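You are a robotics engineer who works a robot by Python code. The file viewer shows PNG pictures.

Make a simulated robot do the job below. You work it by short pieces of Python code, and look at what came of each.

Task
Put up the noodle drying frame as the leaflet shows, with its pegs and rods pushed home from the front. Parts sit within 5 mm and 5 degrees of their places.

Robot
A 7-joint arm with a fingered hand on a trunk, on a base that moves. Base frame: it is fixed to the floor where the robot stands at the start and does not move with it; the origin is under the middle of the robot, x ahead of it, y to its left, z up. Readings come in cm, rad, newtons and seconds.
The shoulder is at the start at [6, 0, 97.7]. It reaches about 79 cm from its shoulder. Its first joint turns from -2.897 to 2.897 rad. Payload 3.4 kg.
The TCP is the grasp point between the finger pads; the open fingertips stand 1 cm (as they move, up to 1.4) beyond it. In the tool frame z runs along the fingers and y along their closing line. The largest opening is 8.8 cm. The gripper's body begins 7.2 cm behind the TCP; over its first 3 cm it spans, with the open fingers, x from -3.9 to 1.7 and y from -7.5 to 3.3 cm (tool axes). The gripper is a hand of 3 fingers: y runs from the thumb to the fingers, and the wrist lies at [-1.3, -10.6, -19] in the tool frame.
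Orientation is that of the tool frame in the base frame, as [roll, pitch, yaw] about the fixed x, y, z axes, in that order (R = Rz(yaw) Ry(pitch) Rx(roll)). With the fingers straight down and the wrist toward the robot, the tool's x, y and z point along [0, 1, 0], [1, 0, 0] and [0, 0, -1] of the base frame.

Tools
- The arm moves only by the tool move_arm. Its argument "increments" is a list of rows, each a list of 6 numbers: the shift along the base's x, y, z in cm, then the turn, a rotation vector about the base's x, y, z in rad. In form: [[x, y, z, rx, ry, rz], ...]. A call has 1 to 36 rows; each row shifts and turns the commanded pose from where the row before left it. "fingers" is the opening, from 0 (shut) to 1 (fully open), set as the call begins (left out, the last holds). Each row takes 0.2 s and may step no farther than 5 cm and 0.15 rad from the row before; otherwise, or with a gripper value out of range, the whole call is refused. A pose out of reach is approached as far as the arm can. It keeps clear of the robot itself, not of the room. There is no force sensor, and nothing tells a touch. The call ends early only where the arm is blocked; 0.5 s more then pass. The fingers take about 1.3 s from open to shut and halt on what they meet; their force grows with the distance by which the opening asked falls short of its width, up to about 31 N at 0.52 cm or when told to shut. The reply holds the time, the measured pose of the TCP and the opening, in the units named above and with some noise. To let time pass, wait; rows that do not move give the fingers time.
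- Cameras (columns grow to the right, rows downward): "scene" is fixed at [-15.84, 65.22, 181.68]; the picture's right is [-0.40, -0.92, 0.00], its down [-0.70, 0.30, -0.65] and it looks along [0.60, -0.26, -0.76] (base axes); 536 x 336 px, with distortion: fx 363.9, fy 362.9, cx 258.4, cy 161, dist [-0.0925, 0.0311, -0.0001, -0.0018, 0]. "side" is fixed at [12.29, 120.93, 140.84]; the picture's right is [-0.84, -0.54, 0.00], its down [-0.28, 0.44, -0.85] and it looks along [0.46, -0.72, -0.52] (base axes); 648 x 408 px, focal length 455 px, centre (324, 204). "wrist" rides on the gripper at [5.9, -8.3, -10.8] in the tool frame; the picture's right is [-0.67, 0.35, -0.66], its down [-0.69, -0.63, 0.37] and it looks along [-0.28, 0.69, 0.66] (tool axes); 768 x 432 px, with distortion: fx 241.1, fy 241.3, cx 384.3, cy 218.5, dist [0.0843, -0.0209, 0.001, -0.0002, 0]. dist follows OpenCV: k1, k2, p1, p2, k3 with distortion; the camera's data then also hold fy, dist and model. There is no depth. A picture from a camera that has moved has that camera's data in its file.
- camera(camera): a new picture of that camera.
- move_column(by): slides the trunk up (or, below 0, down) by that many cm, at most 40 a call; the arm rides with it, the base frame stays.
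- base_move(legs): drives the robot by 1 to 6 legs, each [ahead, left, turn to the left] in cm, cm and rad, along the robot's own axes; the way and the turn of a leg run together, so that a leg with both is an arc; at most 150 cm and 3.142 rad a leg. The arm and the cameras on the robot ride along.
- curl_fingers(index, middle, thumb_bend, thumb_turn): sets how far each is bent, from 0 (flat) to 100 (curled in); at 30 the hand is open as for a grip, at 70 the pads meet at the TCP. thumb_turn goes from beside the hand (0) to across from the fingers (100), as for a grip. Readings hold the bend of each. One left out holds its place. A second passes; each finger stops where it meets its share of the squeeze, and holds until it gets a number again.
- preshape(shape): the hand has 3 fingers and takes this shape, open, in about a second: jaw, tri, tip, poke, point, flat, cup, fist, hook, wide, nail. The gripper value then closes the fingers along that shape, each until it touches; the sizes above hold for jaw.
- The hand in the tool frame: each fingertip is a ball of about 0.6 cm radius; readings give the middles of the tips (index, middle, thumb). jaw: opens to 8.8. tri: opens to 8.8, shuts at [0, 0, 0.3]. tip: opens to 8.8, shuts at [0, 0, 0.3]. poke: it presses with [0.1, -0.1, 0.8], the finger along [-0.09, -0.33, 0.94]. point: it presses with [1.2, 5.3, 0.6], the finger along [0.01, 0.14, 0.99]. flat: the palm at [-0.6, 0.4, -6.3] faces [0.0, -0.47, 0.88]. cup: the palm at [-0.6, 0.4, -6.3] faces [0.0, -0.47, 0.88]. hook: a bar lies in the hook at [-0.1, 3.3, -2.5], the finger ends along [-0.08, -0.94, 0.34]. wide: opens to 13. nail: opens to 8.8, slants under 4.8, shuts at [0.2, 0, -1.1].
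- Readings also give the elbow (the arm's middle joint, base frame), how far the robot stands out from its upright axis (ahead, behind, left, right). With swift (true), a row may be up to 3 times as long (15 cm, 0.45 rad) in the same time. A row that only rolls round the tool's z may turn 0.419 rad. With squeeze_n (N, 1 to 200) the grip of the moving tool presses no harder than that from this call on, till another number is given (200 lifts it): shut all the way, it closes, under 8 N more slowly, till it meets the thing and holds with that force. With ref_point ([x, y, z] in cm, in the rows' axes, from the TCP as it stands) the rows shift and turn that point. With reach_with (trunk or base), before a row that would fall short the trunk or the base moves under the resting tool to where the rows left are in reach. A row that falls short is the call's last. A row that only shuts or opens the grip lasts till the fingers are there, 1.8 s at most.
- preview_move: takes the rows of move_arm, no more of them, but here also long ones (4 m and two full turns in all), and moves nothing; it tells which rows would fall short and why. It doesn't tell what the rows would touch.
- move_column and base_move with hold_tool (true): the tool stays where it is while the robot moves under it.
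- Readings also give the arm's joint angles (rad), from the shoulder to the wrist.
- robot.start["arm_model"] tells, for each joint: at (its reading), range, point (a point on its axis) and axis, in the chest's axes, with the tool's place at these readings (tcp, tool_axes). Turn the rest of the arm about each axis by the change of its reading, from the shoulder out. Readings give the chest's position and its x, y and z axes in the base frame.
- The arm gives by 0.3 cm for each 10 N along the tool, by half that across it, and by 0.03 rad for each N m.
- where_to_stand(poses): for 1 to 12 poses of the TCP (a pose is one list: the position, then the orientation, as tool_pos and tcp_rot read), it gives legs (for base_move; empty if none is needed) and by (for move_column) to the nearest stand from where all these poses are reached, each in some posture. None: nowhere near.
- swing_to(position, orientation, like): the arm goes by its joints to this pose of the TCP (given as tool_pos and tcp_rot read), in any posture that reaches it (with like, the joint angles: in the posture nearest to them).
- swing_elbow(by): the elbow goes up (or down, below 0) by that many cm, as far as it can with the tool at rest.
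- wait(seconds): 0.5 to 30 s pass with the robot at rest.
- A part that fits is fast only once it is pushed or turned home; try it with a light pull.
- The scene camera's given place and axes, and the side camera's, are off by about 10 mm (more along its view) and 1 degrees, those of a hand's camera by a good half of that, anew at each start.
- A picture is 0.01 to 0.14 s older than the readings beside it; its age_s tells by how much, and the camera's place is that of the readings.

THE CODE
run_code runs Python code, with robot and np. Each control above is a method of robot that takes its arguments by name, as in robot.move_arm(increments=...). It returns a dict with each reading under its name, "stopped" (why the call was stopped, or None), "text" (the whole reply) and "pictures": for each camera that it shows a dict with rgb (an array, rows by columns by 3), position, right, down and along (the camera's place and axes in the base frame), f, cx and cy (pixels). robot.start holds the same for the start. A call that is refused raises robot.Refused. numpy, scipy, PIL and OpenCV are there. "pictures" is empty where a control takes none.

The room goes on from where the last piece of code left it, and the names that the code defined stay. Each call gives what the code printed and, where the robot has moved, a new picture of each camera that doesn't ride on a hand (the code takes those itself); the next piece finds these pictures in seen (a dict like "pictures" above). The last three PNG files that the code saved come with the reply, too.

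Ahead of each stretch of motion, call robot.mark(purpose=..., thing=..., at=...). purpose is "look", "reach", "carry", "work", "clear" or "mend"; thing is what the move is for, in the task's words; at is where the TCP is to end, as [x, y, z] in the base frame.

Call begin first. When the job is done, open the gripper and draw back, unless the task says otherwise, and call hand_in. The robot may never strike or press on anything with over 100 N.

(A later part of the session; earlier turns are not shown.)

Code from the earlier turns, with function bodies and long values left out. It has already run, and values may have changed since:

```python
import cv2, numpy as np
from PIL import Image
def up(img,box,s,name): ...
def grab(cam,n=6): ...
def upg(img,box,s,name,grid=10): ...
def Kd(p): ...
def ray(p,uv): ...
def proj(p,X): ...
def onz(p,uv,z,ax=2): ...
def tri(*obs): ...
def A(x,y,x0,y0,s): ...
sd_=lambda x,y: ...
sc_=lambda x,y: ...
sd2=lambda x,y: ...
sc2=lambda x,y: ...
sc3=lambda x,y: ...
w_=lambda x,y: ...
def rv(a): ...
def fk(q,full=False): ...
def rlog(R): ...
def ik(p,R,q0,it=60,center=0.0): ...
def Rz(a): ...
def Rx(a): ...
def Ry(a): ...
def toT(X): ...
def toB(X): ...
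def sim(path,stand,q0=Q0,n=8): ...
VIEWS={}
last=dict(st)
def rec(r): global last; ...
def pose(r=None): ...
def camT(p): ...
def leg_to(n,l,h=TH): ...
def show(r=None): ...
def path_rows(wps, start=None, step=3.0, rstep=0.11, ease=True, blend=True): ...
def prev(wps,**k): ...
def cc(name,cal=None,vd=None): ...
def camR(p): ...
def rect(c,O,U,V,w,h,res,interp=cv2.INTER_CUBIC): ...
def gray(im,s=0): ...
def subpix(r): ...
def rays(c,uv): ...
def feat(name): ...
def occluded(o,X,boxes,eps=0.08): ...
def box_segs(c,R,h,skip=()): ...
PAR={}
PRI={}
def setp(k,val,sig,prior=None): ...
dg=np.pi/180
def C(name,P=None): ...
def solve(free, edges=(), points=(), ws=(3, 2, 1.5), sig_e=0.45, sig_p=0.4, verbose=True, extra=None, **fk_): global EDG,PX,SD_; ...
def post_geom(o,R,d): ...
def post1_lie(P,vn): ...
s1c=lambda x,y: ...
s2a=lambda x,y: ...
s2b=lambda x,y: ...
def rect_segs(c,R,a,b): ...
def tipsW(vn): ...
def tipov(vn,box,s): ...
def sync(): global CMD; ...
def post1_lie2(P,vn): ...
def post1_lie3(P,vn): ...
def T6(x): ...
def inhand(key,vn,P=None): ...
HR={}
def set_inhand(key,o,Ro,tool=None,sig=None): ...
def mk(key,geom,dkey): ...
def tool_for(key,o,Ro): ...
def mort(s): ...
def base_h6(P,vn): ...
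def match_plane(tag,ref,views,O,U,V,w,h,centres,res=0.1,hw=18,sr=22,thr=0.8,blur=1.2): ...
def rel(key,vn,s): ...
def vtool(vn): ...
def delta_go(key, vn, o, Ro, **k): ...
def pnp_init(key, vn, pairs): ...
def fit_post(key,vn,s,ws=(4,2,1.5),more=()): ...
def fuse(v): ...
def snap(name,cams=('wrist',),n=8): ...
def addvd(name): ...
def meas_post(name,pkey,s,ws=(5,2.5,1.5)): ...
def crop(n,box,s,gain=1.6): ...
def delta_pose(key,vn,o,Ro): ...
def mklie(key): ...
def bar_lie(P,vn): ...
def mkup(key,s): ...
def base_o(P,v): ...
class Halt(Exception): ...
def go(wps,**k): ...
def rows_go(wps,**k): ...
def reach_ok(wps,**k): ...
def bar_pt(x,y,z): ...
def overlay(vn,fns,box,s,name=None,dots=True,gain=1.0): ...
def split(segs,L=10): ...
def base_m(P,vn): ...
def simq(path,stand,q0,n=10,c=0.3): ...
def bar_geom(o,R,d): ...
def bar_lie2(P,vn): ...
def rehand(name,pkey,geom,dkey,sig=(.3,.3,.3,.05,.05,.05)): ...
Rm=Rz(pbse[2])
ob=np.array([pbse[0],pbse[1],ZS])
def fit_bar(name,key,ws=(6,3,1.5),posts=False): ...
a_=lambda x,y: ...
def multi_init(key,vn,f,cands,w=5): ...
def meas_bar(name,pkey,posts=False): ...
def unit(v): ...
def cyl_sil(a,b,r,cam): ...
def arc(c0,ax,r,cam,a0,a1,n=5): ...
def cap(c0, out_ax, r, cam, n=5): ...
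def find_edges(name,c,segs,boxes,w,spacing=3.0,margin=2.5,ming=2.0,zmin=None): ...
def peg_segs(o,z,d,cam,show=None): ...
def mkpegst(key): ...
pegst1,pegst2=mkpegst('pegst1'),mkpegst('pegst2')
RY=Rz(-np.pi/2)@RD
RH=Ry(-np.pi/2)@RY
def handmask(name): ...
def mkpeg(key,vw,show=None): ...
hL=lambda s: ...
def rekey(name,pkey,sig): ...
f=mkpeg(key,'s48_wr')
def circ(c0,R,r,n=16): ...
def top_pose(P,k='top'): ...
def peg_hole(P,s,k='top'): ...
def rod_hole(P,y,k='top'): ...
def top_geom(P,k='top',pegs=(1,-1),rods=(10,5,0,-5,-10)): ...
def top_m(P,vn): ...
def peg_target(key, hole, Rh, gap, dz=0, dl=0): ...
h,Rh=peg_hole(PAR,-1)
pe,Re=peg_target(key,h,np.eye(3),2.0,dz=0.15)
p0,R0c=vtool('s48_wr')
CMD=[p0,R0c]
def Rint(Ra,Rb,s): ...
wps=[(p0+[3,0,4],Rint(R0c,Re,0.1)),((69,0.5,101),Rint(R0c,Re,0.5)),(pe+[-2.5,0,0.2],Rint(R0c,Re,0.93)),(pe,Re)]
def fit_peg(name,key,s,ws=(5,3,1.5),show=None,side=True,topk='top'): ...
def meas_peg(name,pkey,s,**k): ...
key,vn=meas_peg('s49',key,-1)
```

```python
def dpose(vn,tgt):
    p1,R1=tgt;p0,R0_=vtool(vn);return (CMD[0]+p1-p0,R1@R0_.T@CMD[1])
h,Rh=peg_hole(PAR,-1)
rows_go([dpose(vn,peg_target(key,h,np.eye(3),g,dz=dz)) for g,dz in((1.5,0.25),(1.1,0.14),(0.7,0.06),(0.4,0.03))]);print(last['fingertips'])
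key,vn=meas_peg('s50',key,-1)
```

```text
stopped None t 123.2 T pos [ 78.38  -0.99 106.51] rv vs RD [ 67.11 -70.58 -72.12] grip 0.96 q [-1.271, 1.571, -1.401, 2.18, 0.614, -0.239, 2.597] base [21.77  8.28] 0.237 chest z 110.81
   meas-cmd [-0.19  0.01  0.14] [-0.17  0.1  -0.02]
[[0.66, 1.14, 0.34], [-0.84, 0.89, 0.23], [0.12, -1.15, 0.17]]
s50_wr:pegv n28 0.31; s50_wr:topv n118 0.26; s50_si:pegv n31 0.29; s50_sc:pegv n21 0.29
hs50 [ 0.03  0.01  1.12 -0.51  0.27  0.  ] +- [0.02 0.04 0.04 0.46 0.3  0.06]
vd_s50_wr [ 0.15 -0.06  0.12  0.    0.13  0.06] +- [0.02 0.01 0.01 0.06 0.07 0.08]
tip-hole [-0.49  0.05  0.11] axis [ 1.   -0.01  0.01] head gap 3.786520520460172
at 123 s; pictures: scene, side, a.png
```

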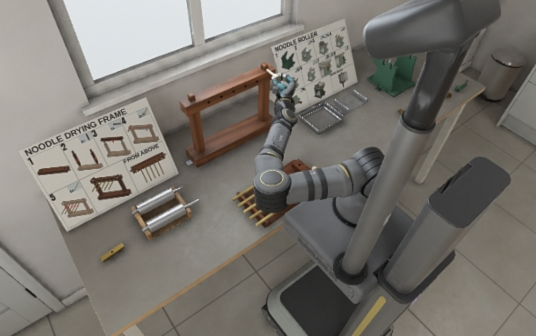

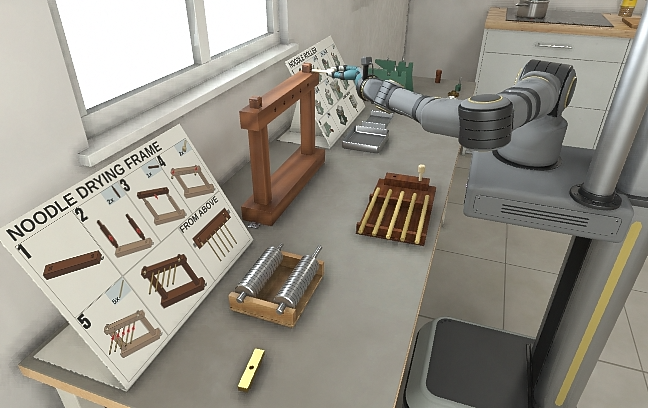

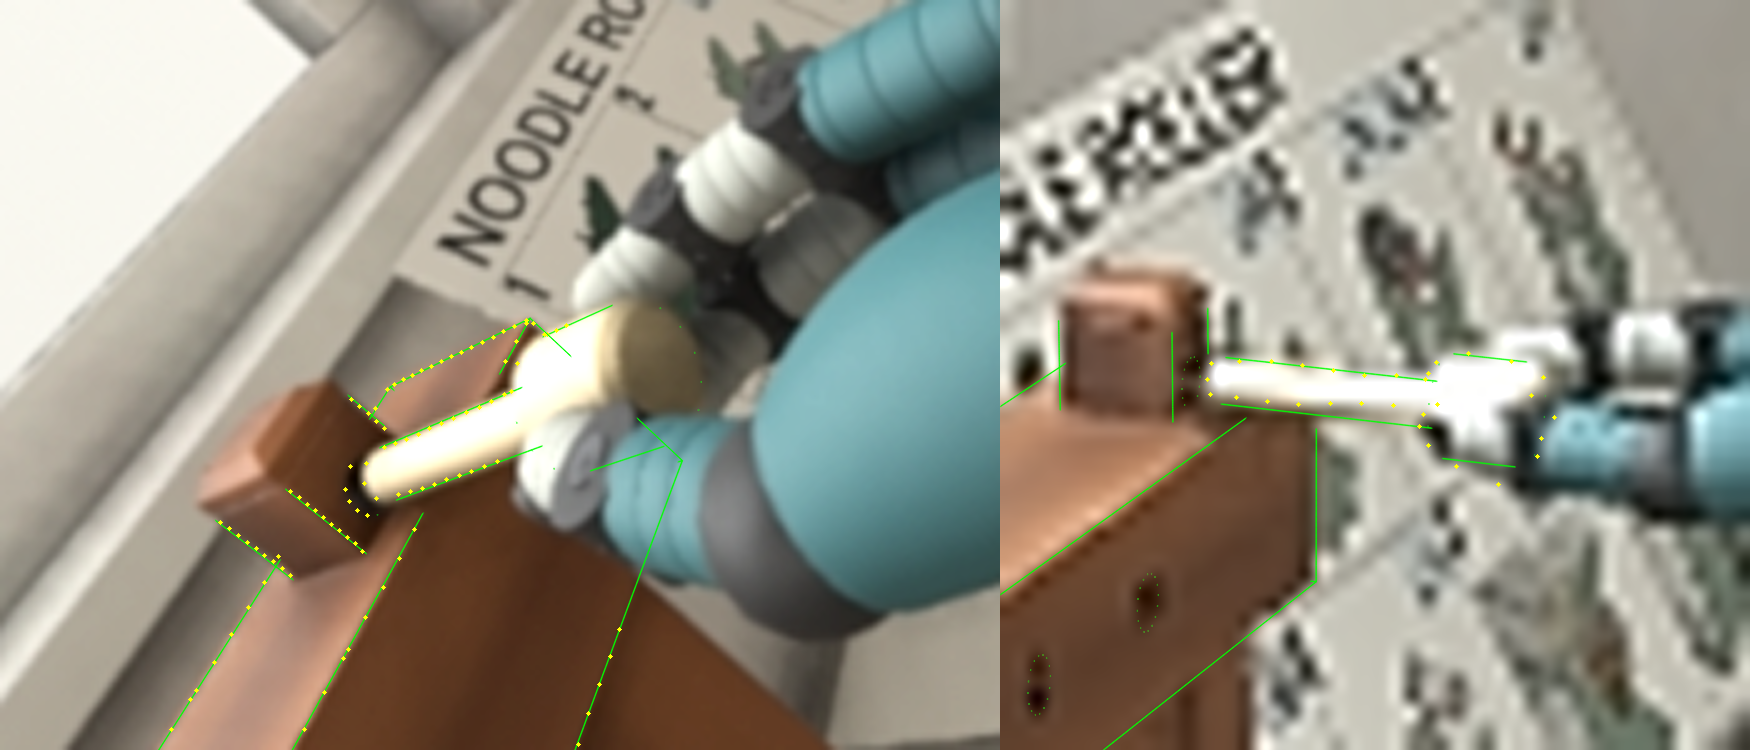

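```python
robot.mark(purpose='work',thing='first peg',at=toB(h-[2.2,0,0]).tolist())
rows_go([dpose(vn,peg_target(key,h,np.eye(3),g,dz=dz)) for g,dz in((0.3,0.0),(0.05,-0.02),(-0.3,-0.02),(-0.6,-0.02))]);print(last['fingertips'])
def meas_peg2(name,pkey,pvn,s,show=None):
    snap(name,('wrist','side','scene'));key=rekey(name,pkey,[.08,.08,.15,.05,.05,.001]);vn=name+'_wr';tk='top'+name
    PAR['vd_'+vn]=PAR['vd_'+pvn].copy();PRI['vd_'+vn]=(PAR['vd_'+pvn].copy(),np.array([.06,.06,.06,.001,.001,.001]))
    setp(tk,PAR['top'],np.array([.6,.2,.04,.002,.03,.03]))
    def tf(P,v): return top_geom(P,tk)
    solve([tk],edges=[(name+'_si',tf),(name+'_sc',tf)],ws=(4,2,1.5))
    fpg=mkpeg(key,vn,show)
    def pegv(P,v):
        a,b=fpg(P,v);return a,b+top_geom(P,tk)[1]
    def topv(P,v):
        a,b=top_geom(P,tk,pegs=());o,R=inhand(key,vn,P);d=P['d_peg']
        return a,b+fpg(P,v)[1]+[(o+R[:,2]*d[3]/2,R,np.array([.55,.55,d[3]/2+.15]))]
    solve([key,'vd_'+vn,tk],edges=[(vn,pegv),(vn,topv),(name+'_si',tf),(name+'_sc',tf),(name+'_si',pegv)],ws=(4,2,1.5),margin=1.0,spacing=2,verbose=2)
    o,R=inhand(key,vn);h,Rh=peg_hole(PAR,s,tk)
    print('tip-hole',o+R[:,2]*PAR['d_peg'][3]-h,'axis',R[:,2],'head gap %.2f'%(h[0]-1.1-o[0]),'hole moved',h-peg_hole(PAR,s)[0])
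    Image.fromarray(np.hstack([overlay(vn,[pegv,topv],(250,190,450,340),5,gain=1.15),overlay(name+'_si',[pegv,topv],tuple((proj(C(name+'_si'),h)[0].round().astype(int)[[0,1,0,1]]+[-18,-25,32,25]).tolist()),15)])).save('a.png')
    return key,vn
key,vn=meas_peg2('s51',key,vn,-1)
```

```text
stopped None t 124.4 T pos [ 79.44  -0.87 106.31] rv vs RD [ 67.1  -70.18 -71.77] grip 0.96 q [-1.239, 1.576, -1.401, 2.138, 0.618, -0.239, 2.592] base [21.77  8.28] 0.237 chest z 110.81
   meas-cmd [-0.22  0.22  0.04] [-0.2  -0.03 -0.08]
[[0.66, 1.14, 0.34], [-0.84, 0.89, 0.23], [0.12, -1.15, 0.17]]
s51_si:tf n187 0.20; s51_sc:tf n186 0.19
tops51 [ 0.06 -0.06 -0.04  0.09 -0.41 -0.08] +- [0.03 0.03 0.02 0.06 0.33 0.06]
s51_wr:pegv n25 0.32; s51_wr:topv n112 0.17; s51_si:tf n263 0.17; s51_sc:tf n260 0.19; s51_si:pegv n28 0.64
hs51 [ 0.04  0.05  1.13 -1.01 -0.09  0.  ] +- [0.02 0.04 0.06 1.44 1.   0.06]
vd_s51_wr [ 0.17 -0.13  0.18  0.    0.12  0.08] +- [0.03 0.03 0.02 0.05 0.06 0.05]
tops51 [ 0.04 -0.05 -0.02  0.02 -0.27 -0.14] +- [0.02 0.03 0.01 0.04 0.12 0.05]
tip-hole [ 0.56  0.   -0.03] axis [ 1.   -0.02  0.  ] head gap 2.74 hole moved [-0.   -0.03 -0.02]
at 124 s; pictures: scene, side, a.png
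```

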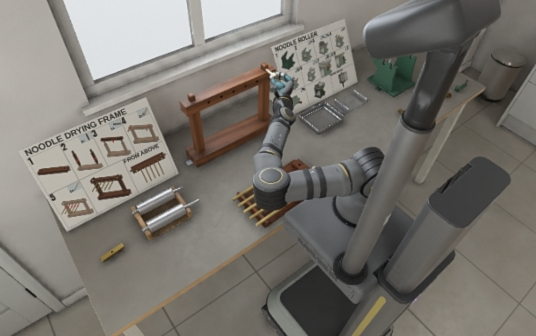

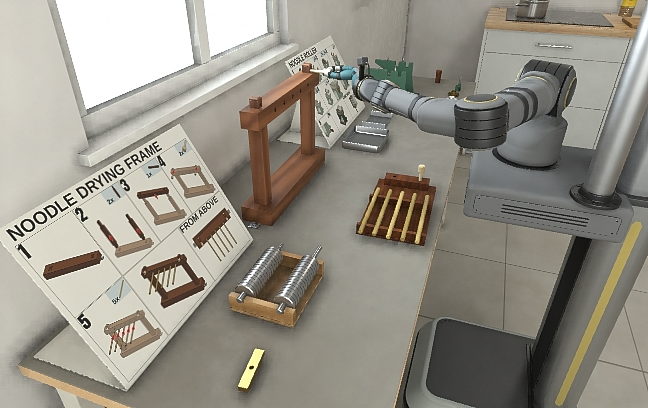

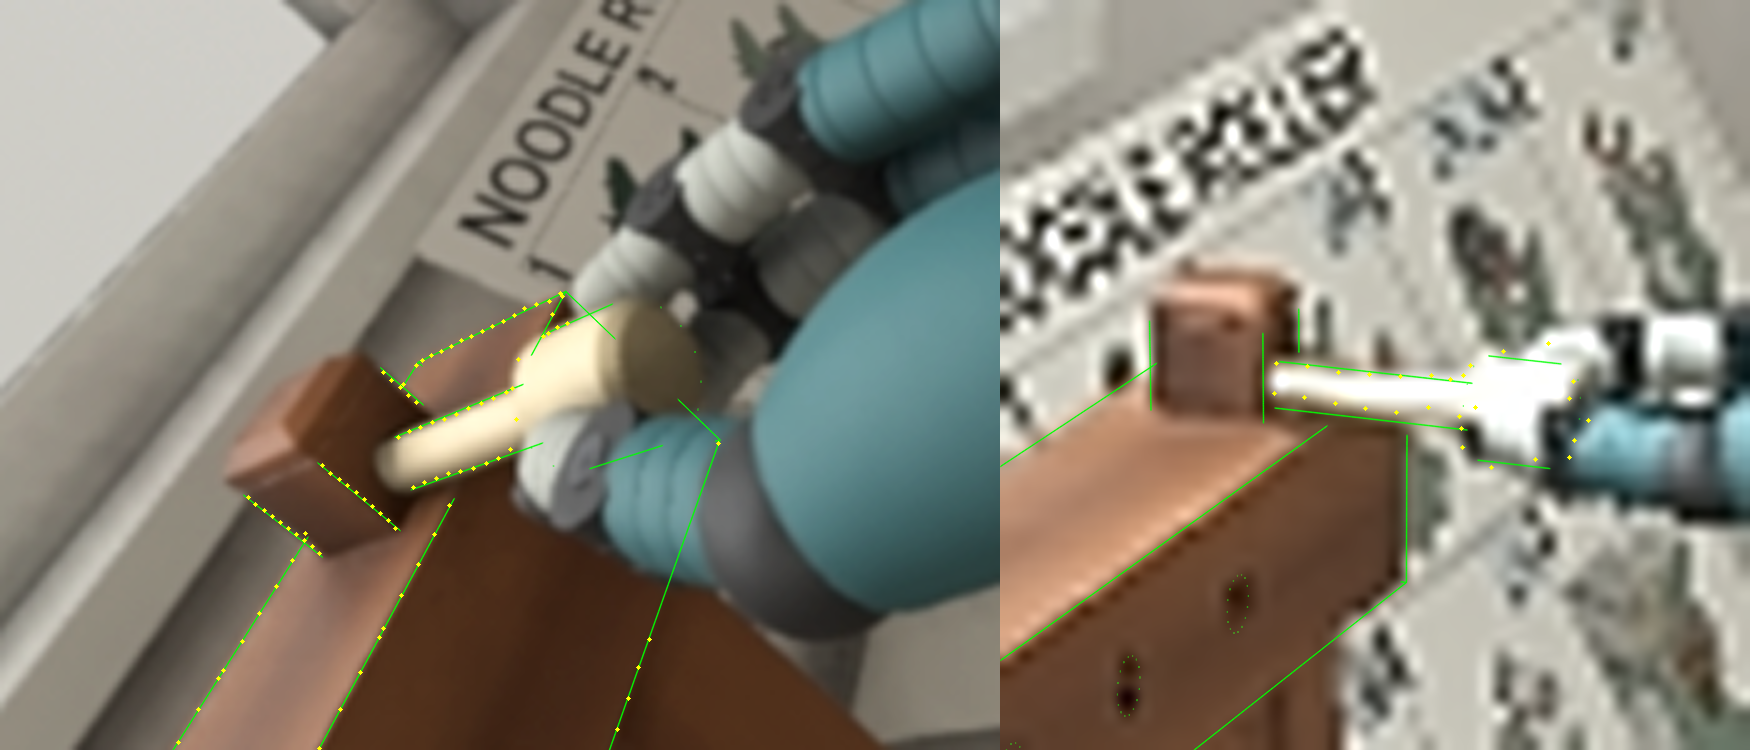

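```python
go([(CMD[0]+[3.0,-0.1,0],None)],step=0.45);print(last['fingertips'])
key,vn=meas_peg2('s52',key,vn,-1)
Image.fromarray(crop(vn,(290,200,450,340),7,1.15)).save('b.png')
```

```text
stopped None t 126.5 T pos [ 82.46  -1.07 106.35] rv vs RD [ 67.29 -70.33 -71.67] grip 0.89 q [-1.155, 1.611, -1.426, 2.005, 0.646, -0.185, 2.571] base [21.77  8.28] 0.237 chest z 110.81
   meas-cmd [-0.19  0.13  0.08] [-0.2  -0.26 -0.07]
[[0.42, 1.16, 0.27], [-0.9, 0.79, 0.29], [0.12, -1.15, 0.17]]
s52_si:tf n188 0.17; s52_sc:tf n190 0.20
tops52 [ 0.3  -0.06 -0.01  0.02  0.25 -0.03] +- [0.03 0.03 0.02 0.06 0.33 0.06]
s52_wr:pegv n9 0.20; s52_wr:topv n89 0.17; s52_si:tf n265 0.16; s52_sc:tf n262 0.19; s52_si:pegv n22 0.61
hs52 [0.05 0.03 1.12 0.44 1.42 0.  ] +- [0.02 0.04 0.06 0.46 0.61 0.06]
vd_s52_wr [ 0.14 -0.15  0.13 -0.02  0.12  0.12] +- [0.03 0.03 0.02 0.05 0.06 0.05]
tops52 [ 0.29 -0.06 -0.   -0.03  0.37 -0.09] +- [0.02 0.03 0.01 0.04 0.12 0.05]
tip-hole [ 3.23 -0.03  0.07] axis [ 1.   -0.01  0.03] head gap 0.06 hole moved [ 0.3  -0.05  0.02]
at 127 s; pictures: scene, side, a.png, b.png
```

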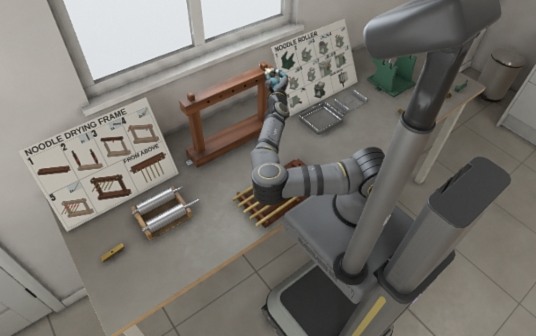

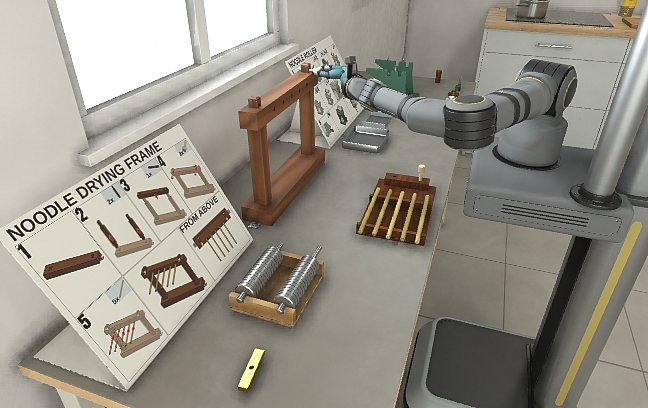

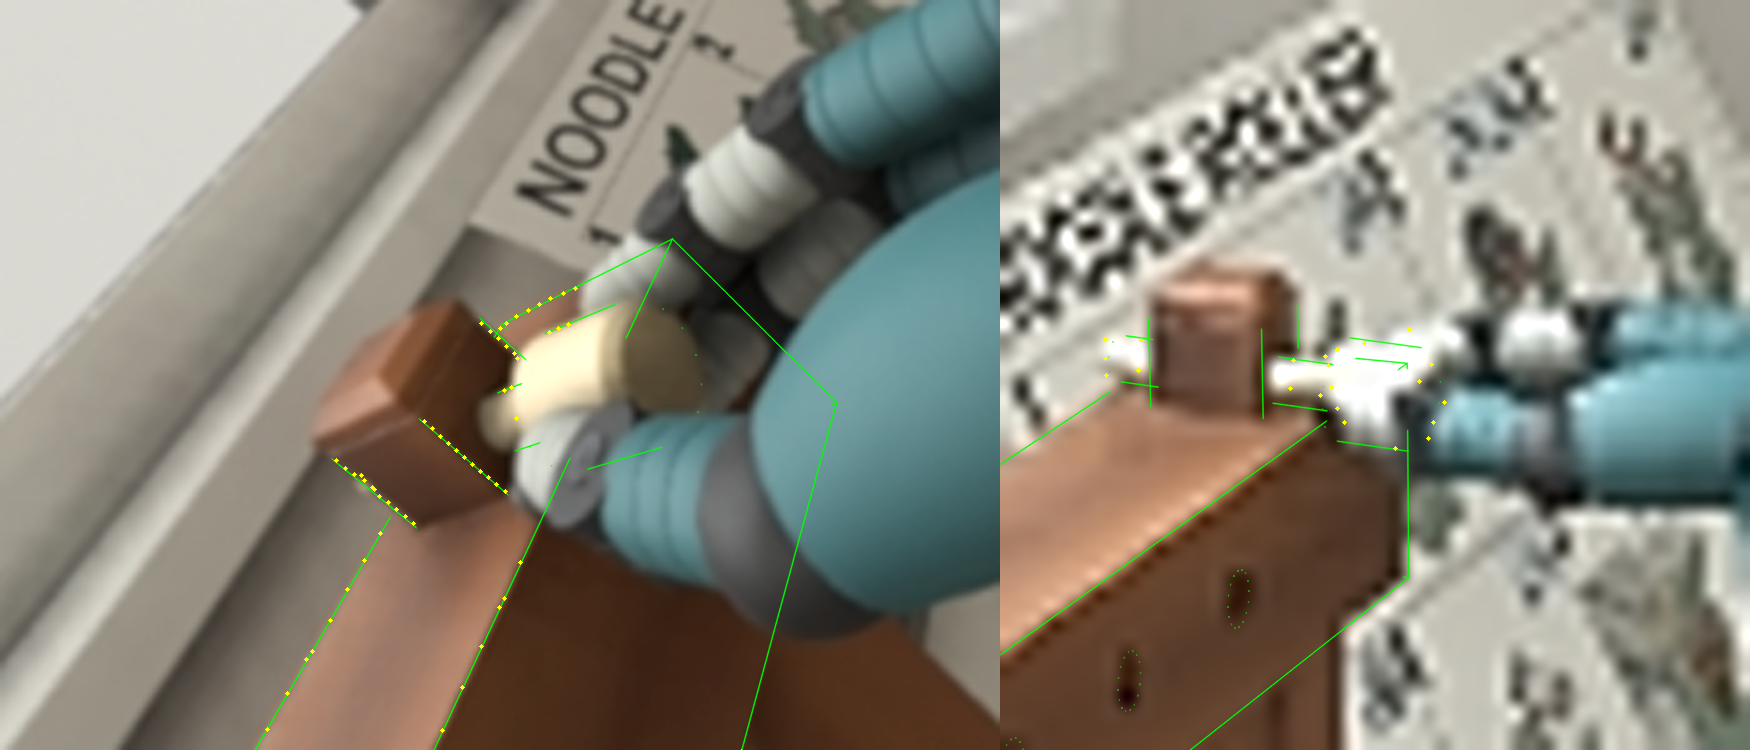

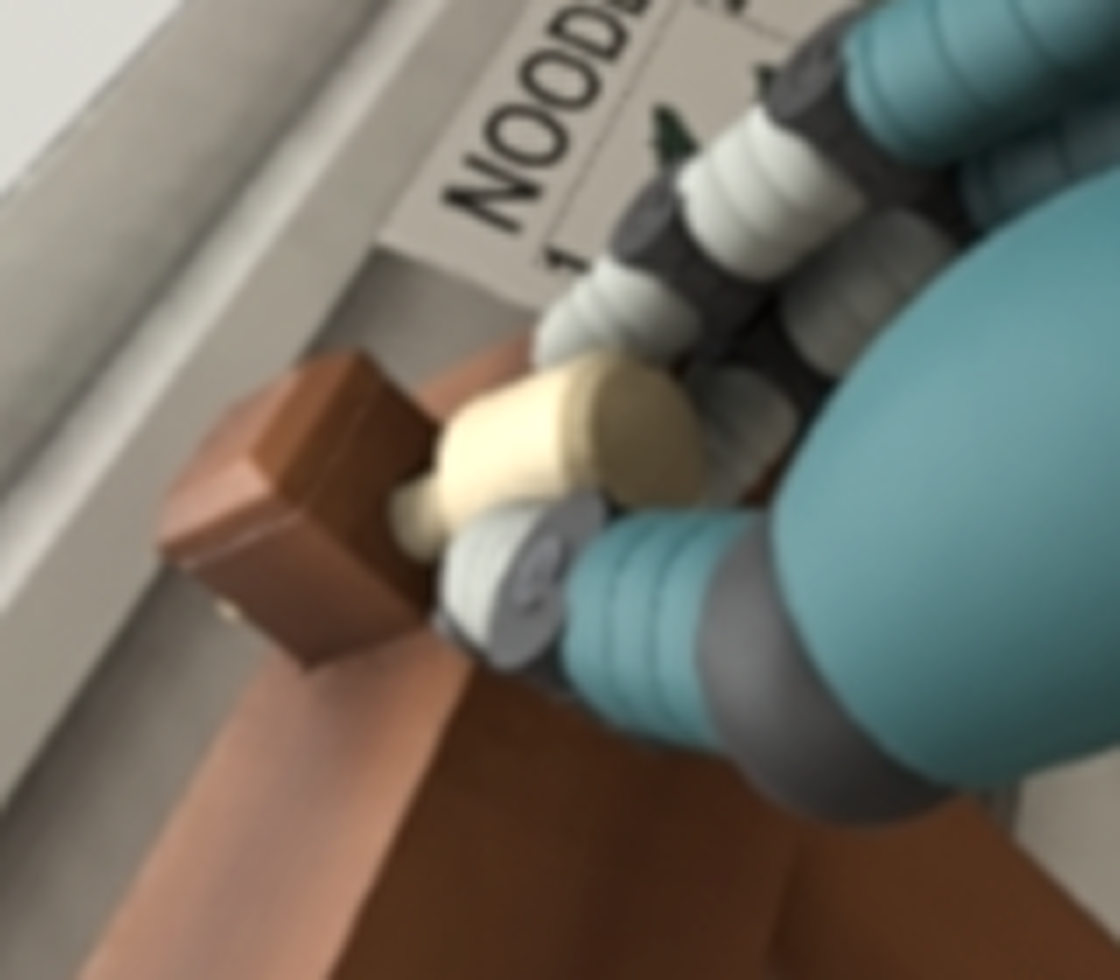

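```python
go([(CMD[0]+[0.75,0,0],None)],step=0.25,extra=1);print(last['fingertips'])
key,vn=meas_peg2('s53',key,vn,-1)
```

```text
stopped None t 127.8 T pos [ 82.9   -1.13 106.38] rv vs RD [ 67.26 -70.38 -71.71] grip 0.93 q [-1.134, 1.614, -1.433, 1.976, 0.649, -0.173, 2.566] base [21.77  8.28] 0.237 chest z 110.81
   meas-cmd [-0.5   0.07  0.11] [-0.2  -0.26 -0.13]
[[0.42, 1.16, 0.27], [-0.9, 0.79, 0.29], [0.12, -1.15, 0.17]]
s53_si:tf n187 0.24; s53_sc:tf n188 0.16
tops53 [ 0.58 -0.11  0.01  0.05  0.65  0.48] +- [0.03 0.03 0.02 0.06 0.34 0.07]
s53_wr:pegv n8 0.13; s53_wr:topv n90 0.26; s53_si:tf n266 0.18; s53_sc:tf n259 0.19; s53_si:pegv n23 0.66
hs53 [ 0.01 -0.    1.05 -0.64 -0.61  0.  ] +- [0.03 0.04 0.06 0.55 1.07 0.06]
vd_s53_wr [ 0.22 -0.1   0.13 -0.04  0.1   0.16] +- [0.03 0.03 0.02 0.05 0.06 0.05]
tops53 [ 0.54 -0.13  0.    0.01  1.14  0.38] +- [0.02 0.03 0.01 0.04 0.12 0.05]
tip-hole [ 3.28 -0.07  0.06] axis [ 1.   -0.02  0.02] head gap 0.01 hole moved [ 0.75 -0.12  0.03]
at 128 s; pictures: scene, side, a.png
```

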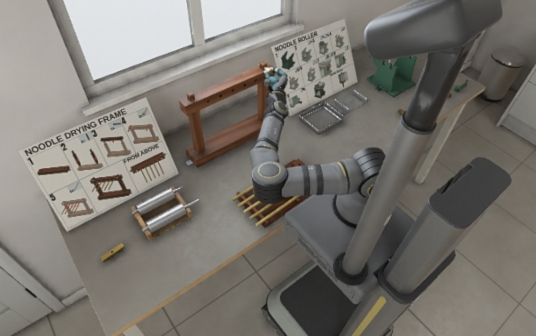

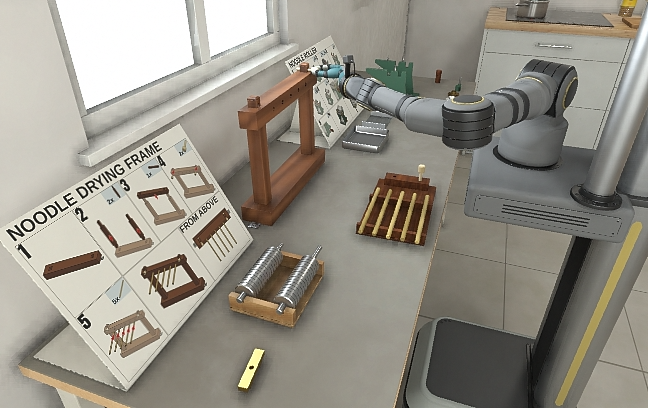

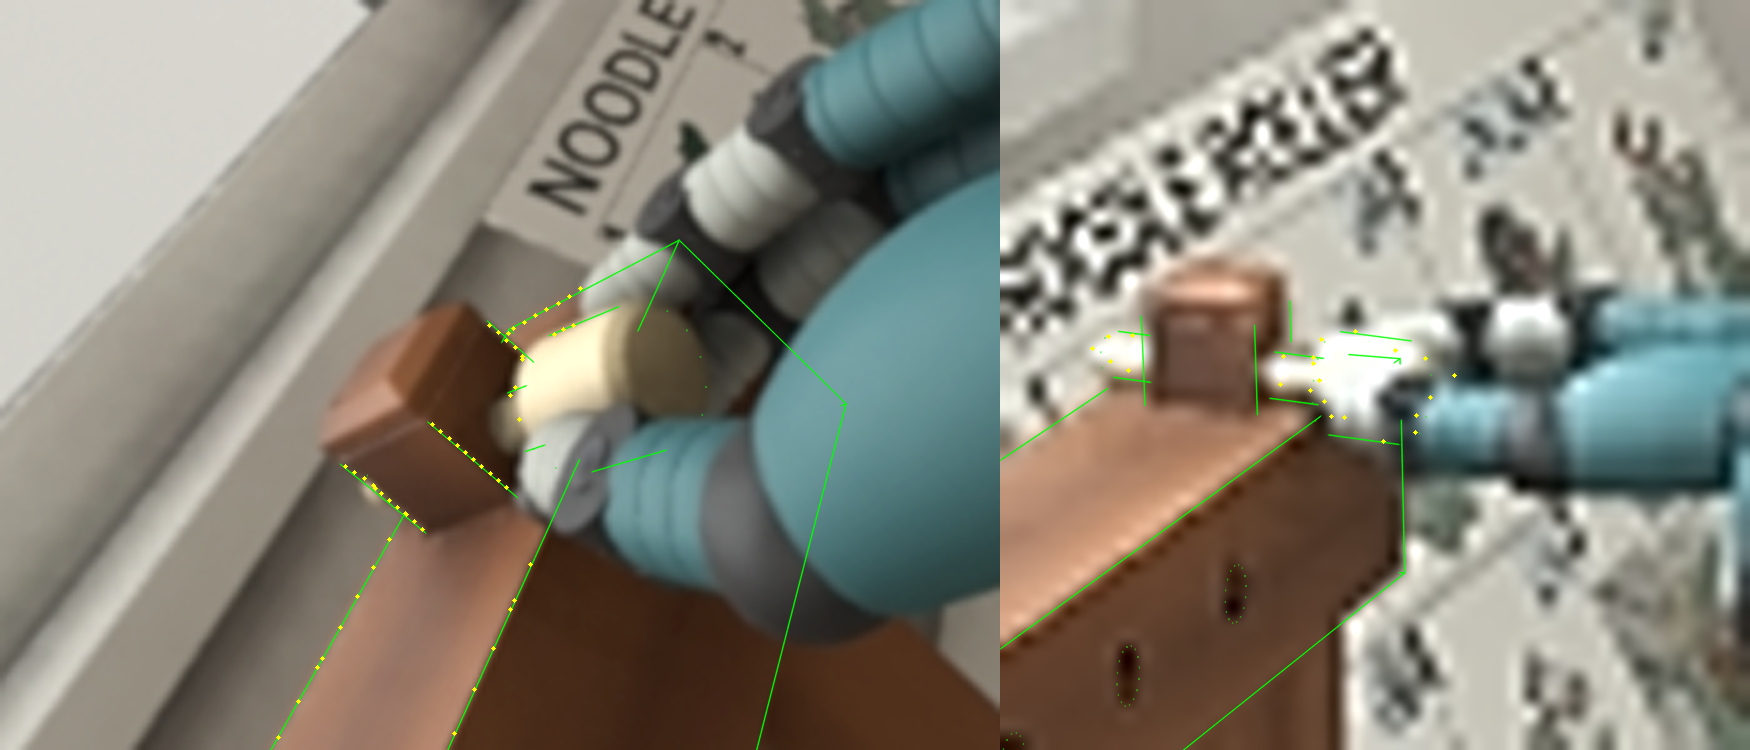

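```python
go([(CMD[0]+[-1.55,0,0],None)],step=0.4,extra=1);print(last['fingertips'])
key,vn=meas_peg2('s54',key,vn,-1)
```

```text
stopped None t 129.4 T pos [ 81.85  -0.95 106.34] rv vs RD [ 67.18 -70.17 -71.72] grip 0.92 q [-1.173, 1.595, -1.417, 2.037, 0.648, -0.202, 2.56] base [21.78  8.27] 0.237 chest z 110.81
   meas-cmd [-0.01  0.25  0.07] [-0.19 -0.09 -0.03]
[[0.42, 1.16, 0.27], [-0.88, 0.79, 0.41], [0.0, -1.09, 0.22]]
s54_si:tf n185 0.20; s54_sc:tf n185 0.20
tops54 [ 0.09 -0.06 -0.03  0.02 -0.35  0.1 ] +- [0.03 0.03 0.02 0.06 0.33 0.06]
s54_wr:pegv n10 0.36; s54_wr:topv n94 0.21; s54_si:tf n263 0.18; s54_sc:tf n263 0.20; s54_si:pegv n22 0.82
hs54 [ 0.04 -0.06  0.93 -3.31 -1.94  0.  ] +- [0.03 0.05 0.06 1.63 1.24 0.06]
vd_s54_wr [ 0.16 -0.14  0.15 -0.05  0.1   0.2 ] +- [0.03 0.03 0.02 0.05 0.06 0.05]
tops54 [ 0.09 -0.08 -0.03 -0.01 -0.25  0.03] +- [0.02 0.03 0.01 0.04 0.12 0.05]
tip-hole [ 2.62 -0.21 -0.09] axis [ 1.   -0.08 -0.02] head gap 0.66 hole moved [ 0.09 -0.07 -0.03]
at 129 s; pictures: scene, side, a.png
```

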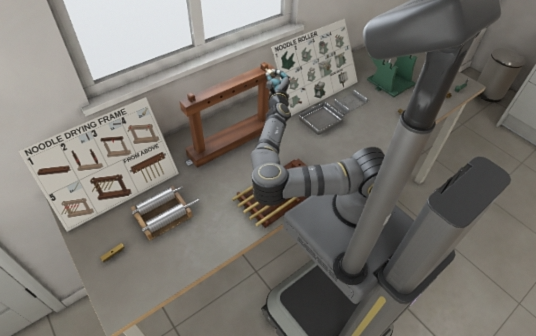

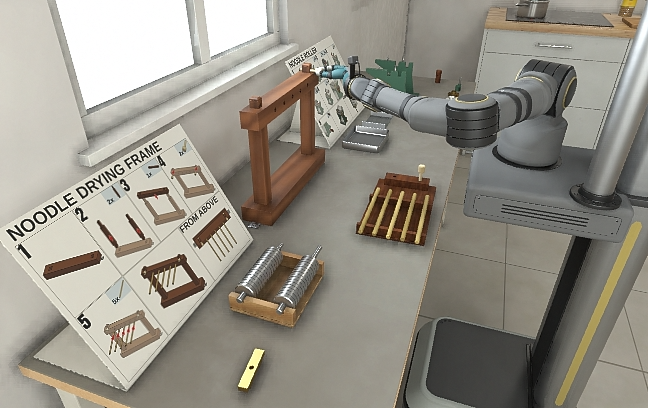

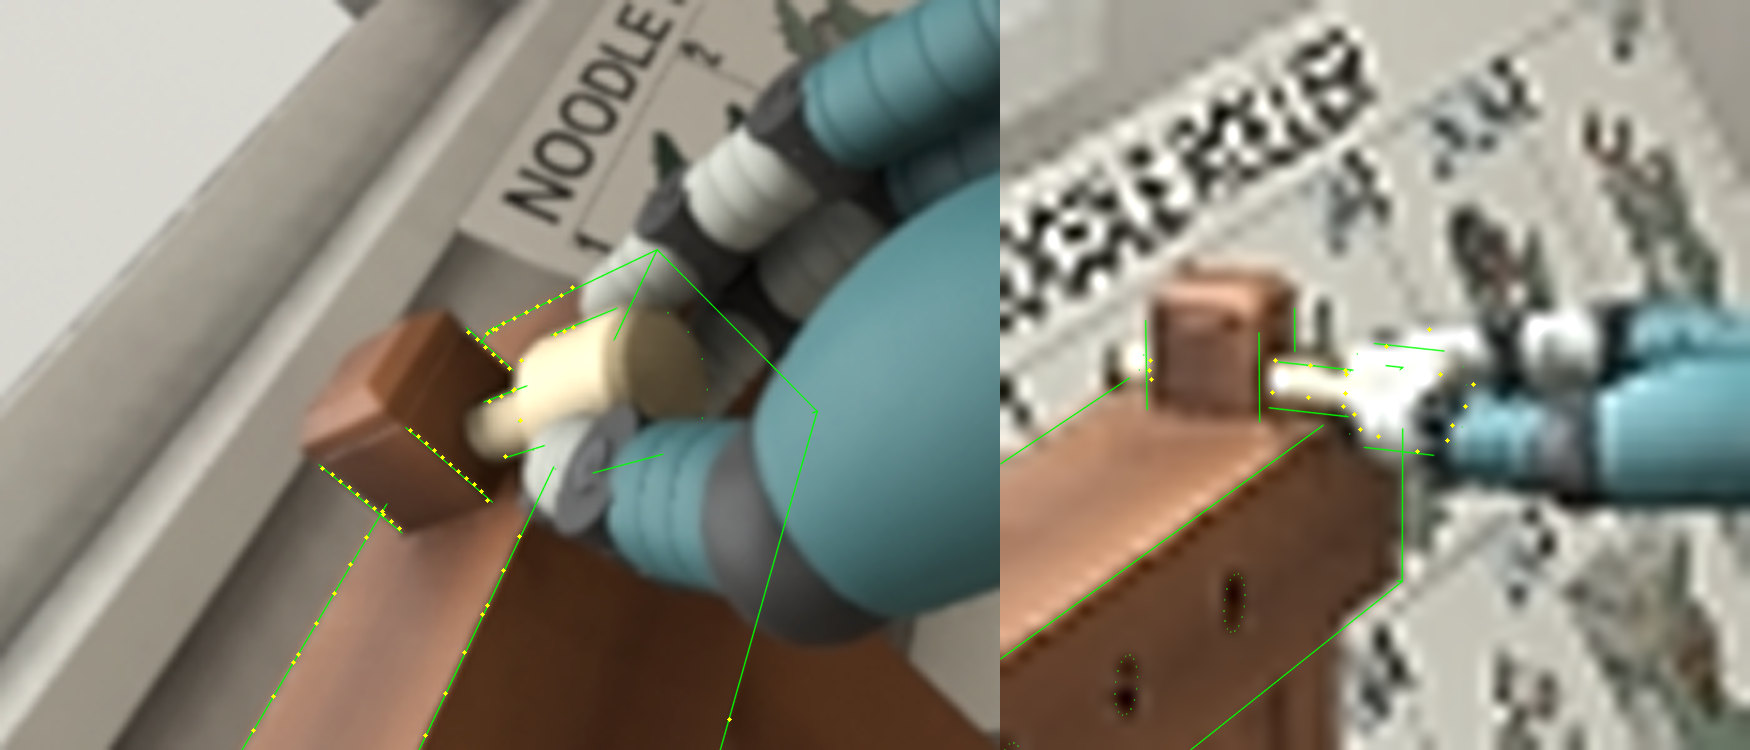

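```python
go([(CMD[0]+[1.0,-0.05,0],None)],step=0.3,extra=1);print(last['fingertips'])
key,vn=meas_peg2('s55',key,vn,-1)
```

```text
stopped None t 130.8 T pos [ 82.56  -0.95 106.38] rv vs RD [ 67.28 -70.34 -71.68] grip 0.89 q [-1.147, 1.606, -1.426, 1.997, 0.656, -0.187, 2.555] base [21.77  8.28] 0.237 chest z 110.82
   meas-cmd [-0.29  0.3   0.11] [-0.2  -0.26 -0.08]
[[0.39, 1.2, 0.3], [-0.88, 0.79, 0.41], [0.0, -1.09, 0.22]]
s55_si:tf n184 0.19; s55_sc:tf n190 0.19
tops55 [ 0.36 -0.09  0.    0.03  0.58  0.41] +- [0.03 0.03 0.02 0.06 0.33 0.06]
s55_wr:pegv n8 0.44; s55_wr:topv n88 0.16; s55_si:tf n261 0.16; s55_sc:tf n261 0.19; s55_si:pegv n23 0.64
hs55 [ 0.07 -0.08  0.94 -0.94  1.6  -0.  ] +- [0.03 0.05 0.06 1.88 1.27 0.06]
vd_s55_wr [ 0.17 -0.19  0.16 -0.06  0.09  0.23] +- [0.03 0.03 0.02 0.05 0.06 0.05]
tops55 [ 0.34 -0.08  0.02 -0.04  0.7   0.34] +- [0.02 0.03 0.01 0.04 0.12 0.05]
tip-hole [ 3.04 -0.29  0.07] axis [ 1.   -0.09  0.01] head gap 0.24 hole moved [ 0.5  -0.07  0.05]
at 131 s; pictures: scene, side, a.png
```

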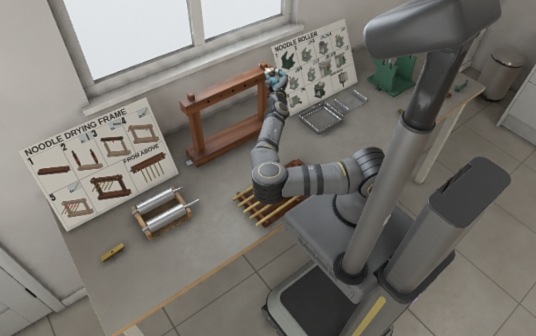

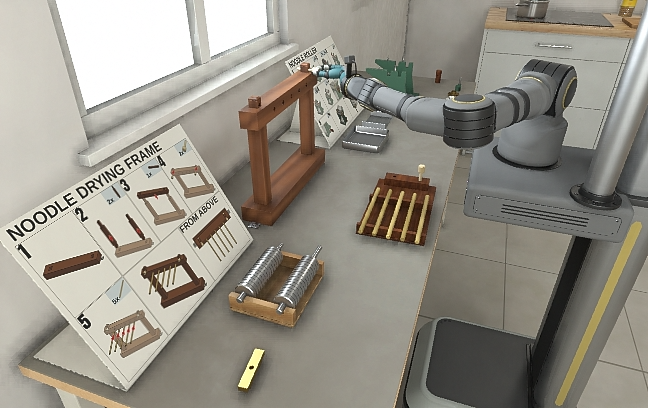

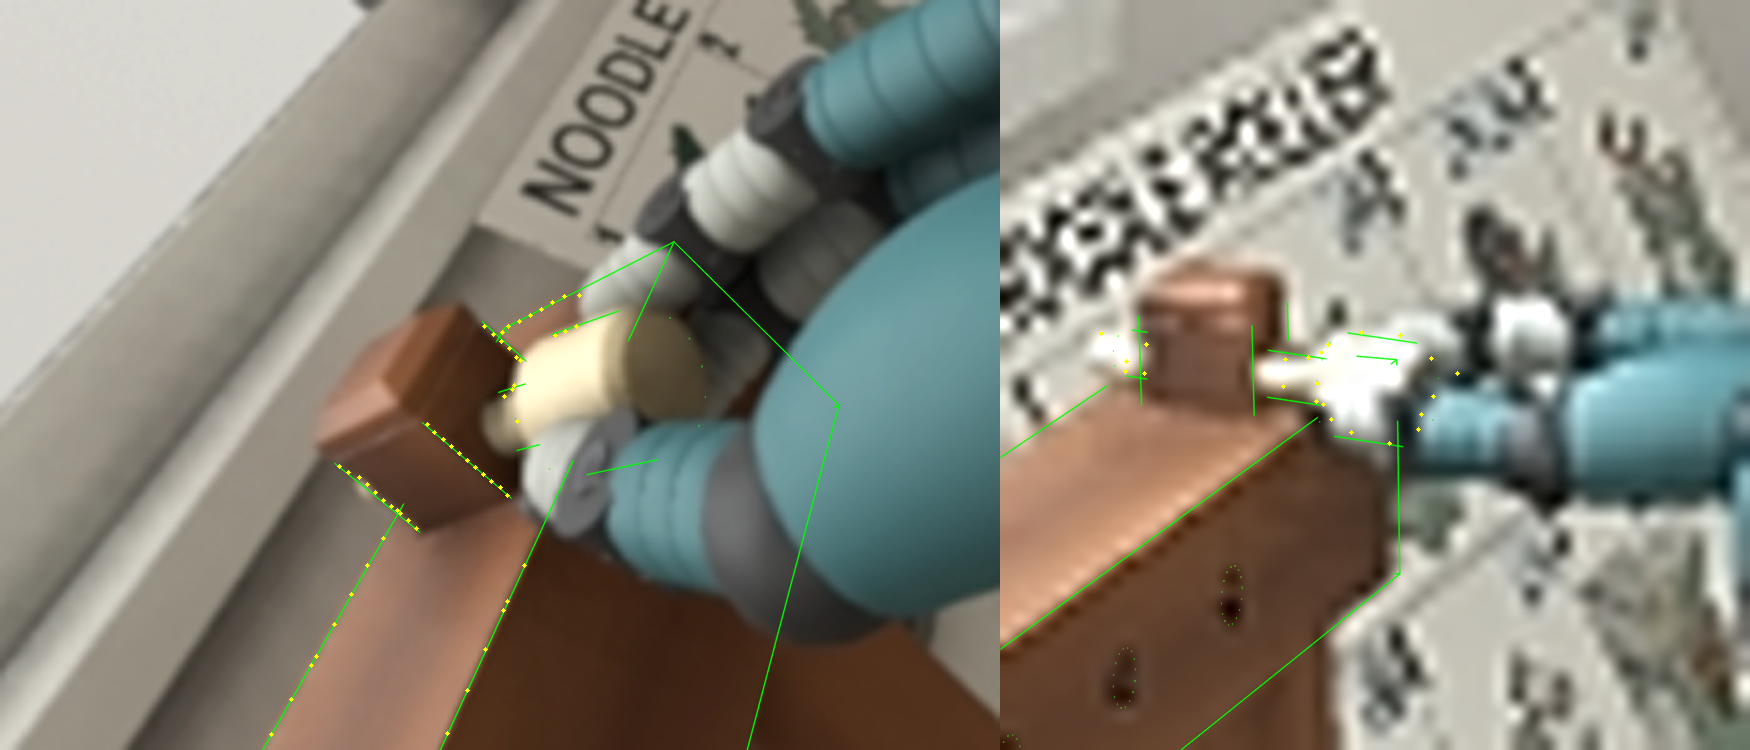

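```python
robot.mark(purpose='clear',thing='first peg',at=toB([78,-1,106.5]).tolist())
p0,R0c=CMD
rows_go([(p0+[-0.15,0,0],R0c),(p0+[-0.3,0,0],R0c),(p0+[-0.4,0,0],R0c)],fingers=0.45)
assert last['grip_width']>3
go([(p0+[-4,0,0.3],R0c)],step=1.2)
snap('s56',('wrist','side','scene'))
def mkpegin(key,s,tk='top'):
    def f(P,vn):
        h,R=peg_hole(P,s,tk);x=P[key];o=h+R@[-1.1-x[0],x[1],x[2]];a,b=peg_segs(o,R@unit(np.array([1,x[3],x[4]])),P['d_peg'],C(vn,P)['position'])
        return a,b+top_geom(P,tk)[1]
    f.__name__=key;return f
def check_peg(name,s,key):
    vn=name+'_wr';PRI['vd_'+vn]=(np.zeros(6),np.array([.15,.15,.15,.0015,.0015,.0015]))
    setp(key,[0,0,0,0,0],np.array([.5,.04,.04,.02,.02]));f=mkpegin(key,s)
    def tv(P,v):
        a,b=top_geom(P,pegs=());return a,b+f(P,v)[1]
    solve(['vd_'+vn],edges=[(vn,tv)],ws=(6,3),verbose=False)
    solve([key,'vd_'+vn,'top'],edges=[(vn,tv),(vn,f),(name+'_si',tv),(name+'_sc',tv)],ws=(4,2,1.5),margin=1.0,spacing=2,verbose=2)
    overlay(vn,[f,tv],(240,190,440,350),6,'a.png',gain=1.15)
check_peg('s56',-1,'pegR')
```

```text
stopped None t 131.9 T pos [ 82.37  -1.18 106.46] rv vs RD [ 67.31 -70.25 -71.76] grip 3.32 q [-1.154, 1.599, -1.421, 2.011, 0.654, -0.195, 2.553] base [21.78  8.27] 0.237 chest z 110.81
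   meas-cmd [-0.09  0.07  0.19] [-0.11 -0.21 -0.07]
stopped None t 133.5 T pos [ 78.71  -1.07 106.53] rv vs RD [ 67.31 -70.25 -71.76] grip 3.83 q [-1.251, 1.588, -1.386, 2.159, 0.634, -0.251, 2.597] base [21.77  8.28] 0.237 chest z 111.6
   meas-cmd [-0.15  0.17 -0.04] [-0.11 -0.21 -0.07]
s56_wr:tv n128 0.17; s56_wr:pegR n22 0.23; s56_si:tv n234 0.17; s56_sc:tv n237 0.14
pegR [ 0.16  0.05 -0.04  0.01  0.  ] +- [0.05 0.03 0.02 0.01 0.01]
vd_s56_wr [ 0.23 -0.06  0.16 -0.05  0.01  0.01] +- [0.03 0.03 0.03 0.06 0.08 0.08]
top [ 0.1  -0.07 -0.03  0.   -0.53  0.06] +- [0.02 0.03 0.02 0.05 0.13 0.05]
at 133 s; pictures: scene, side, a.png
```

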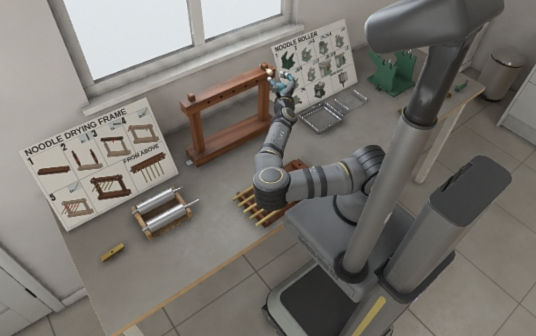

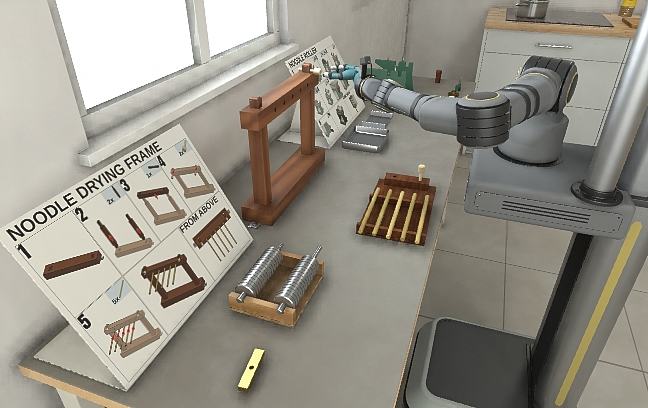

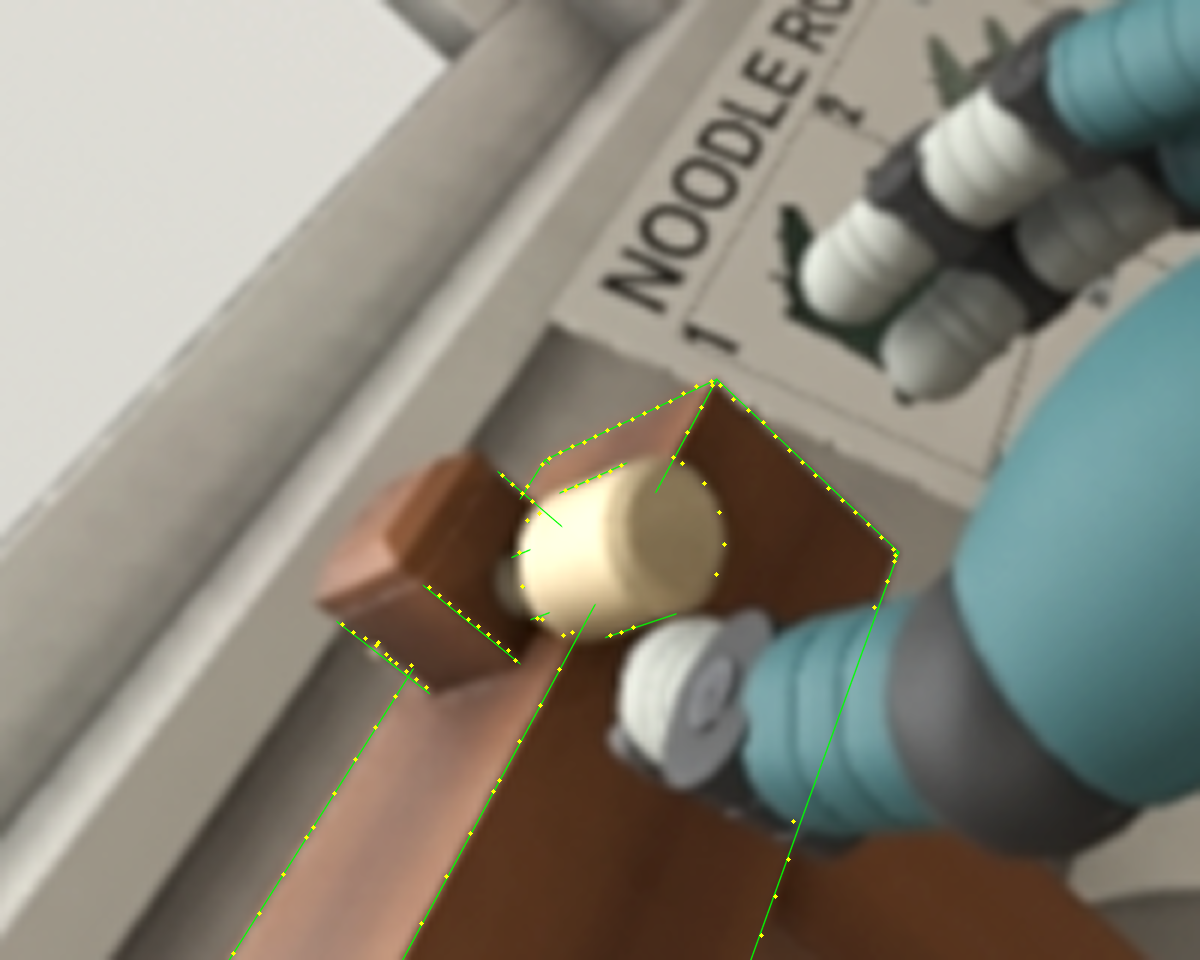

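```python
sync();p0,R0c=CMD
top2=PAR['pegst2']+[0,0,PAR['d_peg'][1]]
RY2=Rz(-15*dg)@RY
pg=top2+[0,0,-0.4]+RY2@[0.1,0.05,0]
wps=[(p0+[-2.5,0,-0.3],Rint(R0c,RY2,0.08)),((67,1,100),Rint(R0c,RY2,0.55)),(pg+[2,0,7],Rint(R0c,RY2,0.97)),(pg+[0,0,3.3],RY2)]
prev(wps+[(pg,RY2),(pg+[0,0,4.5],RY2)])
reach_ok(wps,step=2.4)
robot.mark(purpose='reach',thing='second peg',at=toB(pg).tolist())
go(wps,step=2.4)
def meas_stand(name,pk,others=()):
    snap(name,('wrist','side','scene'));vn=name+'_wr';PRI['vd_'+vn]=(np.zeros(6),np.array([.12,.12,.08,.001,.001,.001]))
    f=mkpegst(pk)
    solve(['vd_'+vn],edges=[(vn,f),(vn,base_m)],ws=(5,3,1.5),margin=1.0,spacing=2,verbose=2)
    overlay(vn,[f],(240,190,440,350),6,'a.png');return vn
vn=meas_stand('s57','pegst2');print(vtool(vn)[0]-pg)
```

```text
20 rows; every row is in reach
18 rows; every row is in reach
stopped None t 137.5 T pos [51.64  2.16 88.04] rv vs RD [  -0.27    0.29 -105.  ] grip 3.83 q [-1.244, 0.731, -1.094, 2.443, 0.106, 0.635, 1.916] base [21.77  8.28] 0.237 chest z 111.57
   meas-cmd [0.02 0.08 0.06] [ 0.06  0.34 -0.01]
s57_wr:pegst2 n21 0.17
vd_s57_wr [ 0.16 -0.05 -0.04 -0.   -0.    0.  ] +- [0.03 0.03 0.06 0.06 0.06 0.06]
[0.14 0.04 3.31]
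at 138 s; pictures: scene, side, a.png
```

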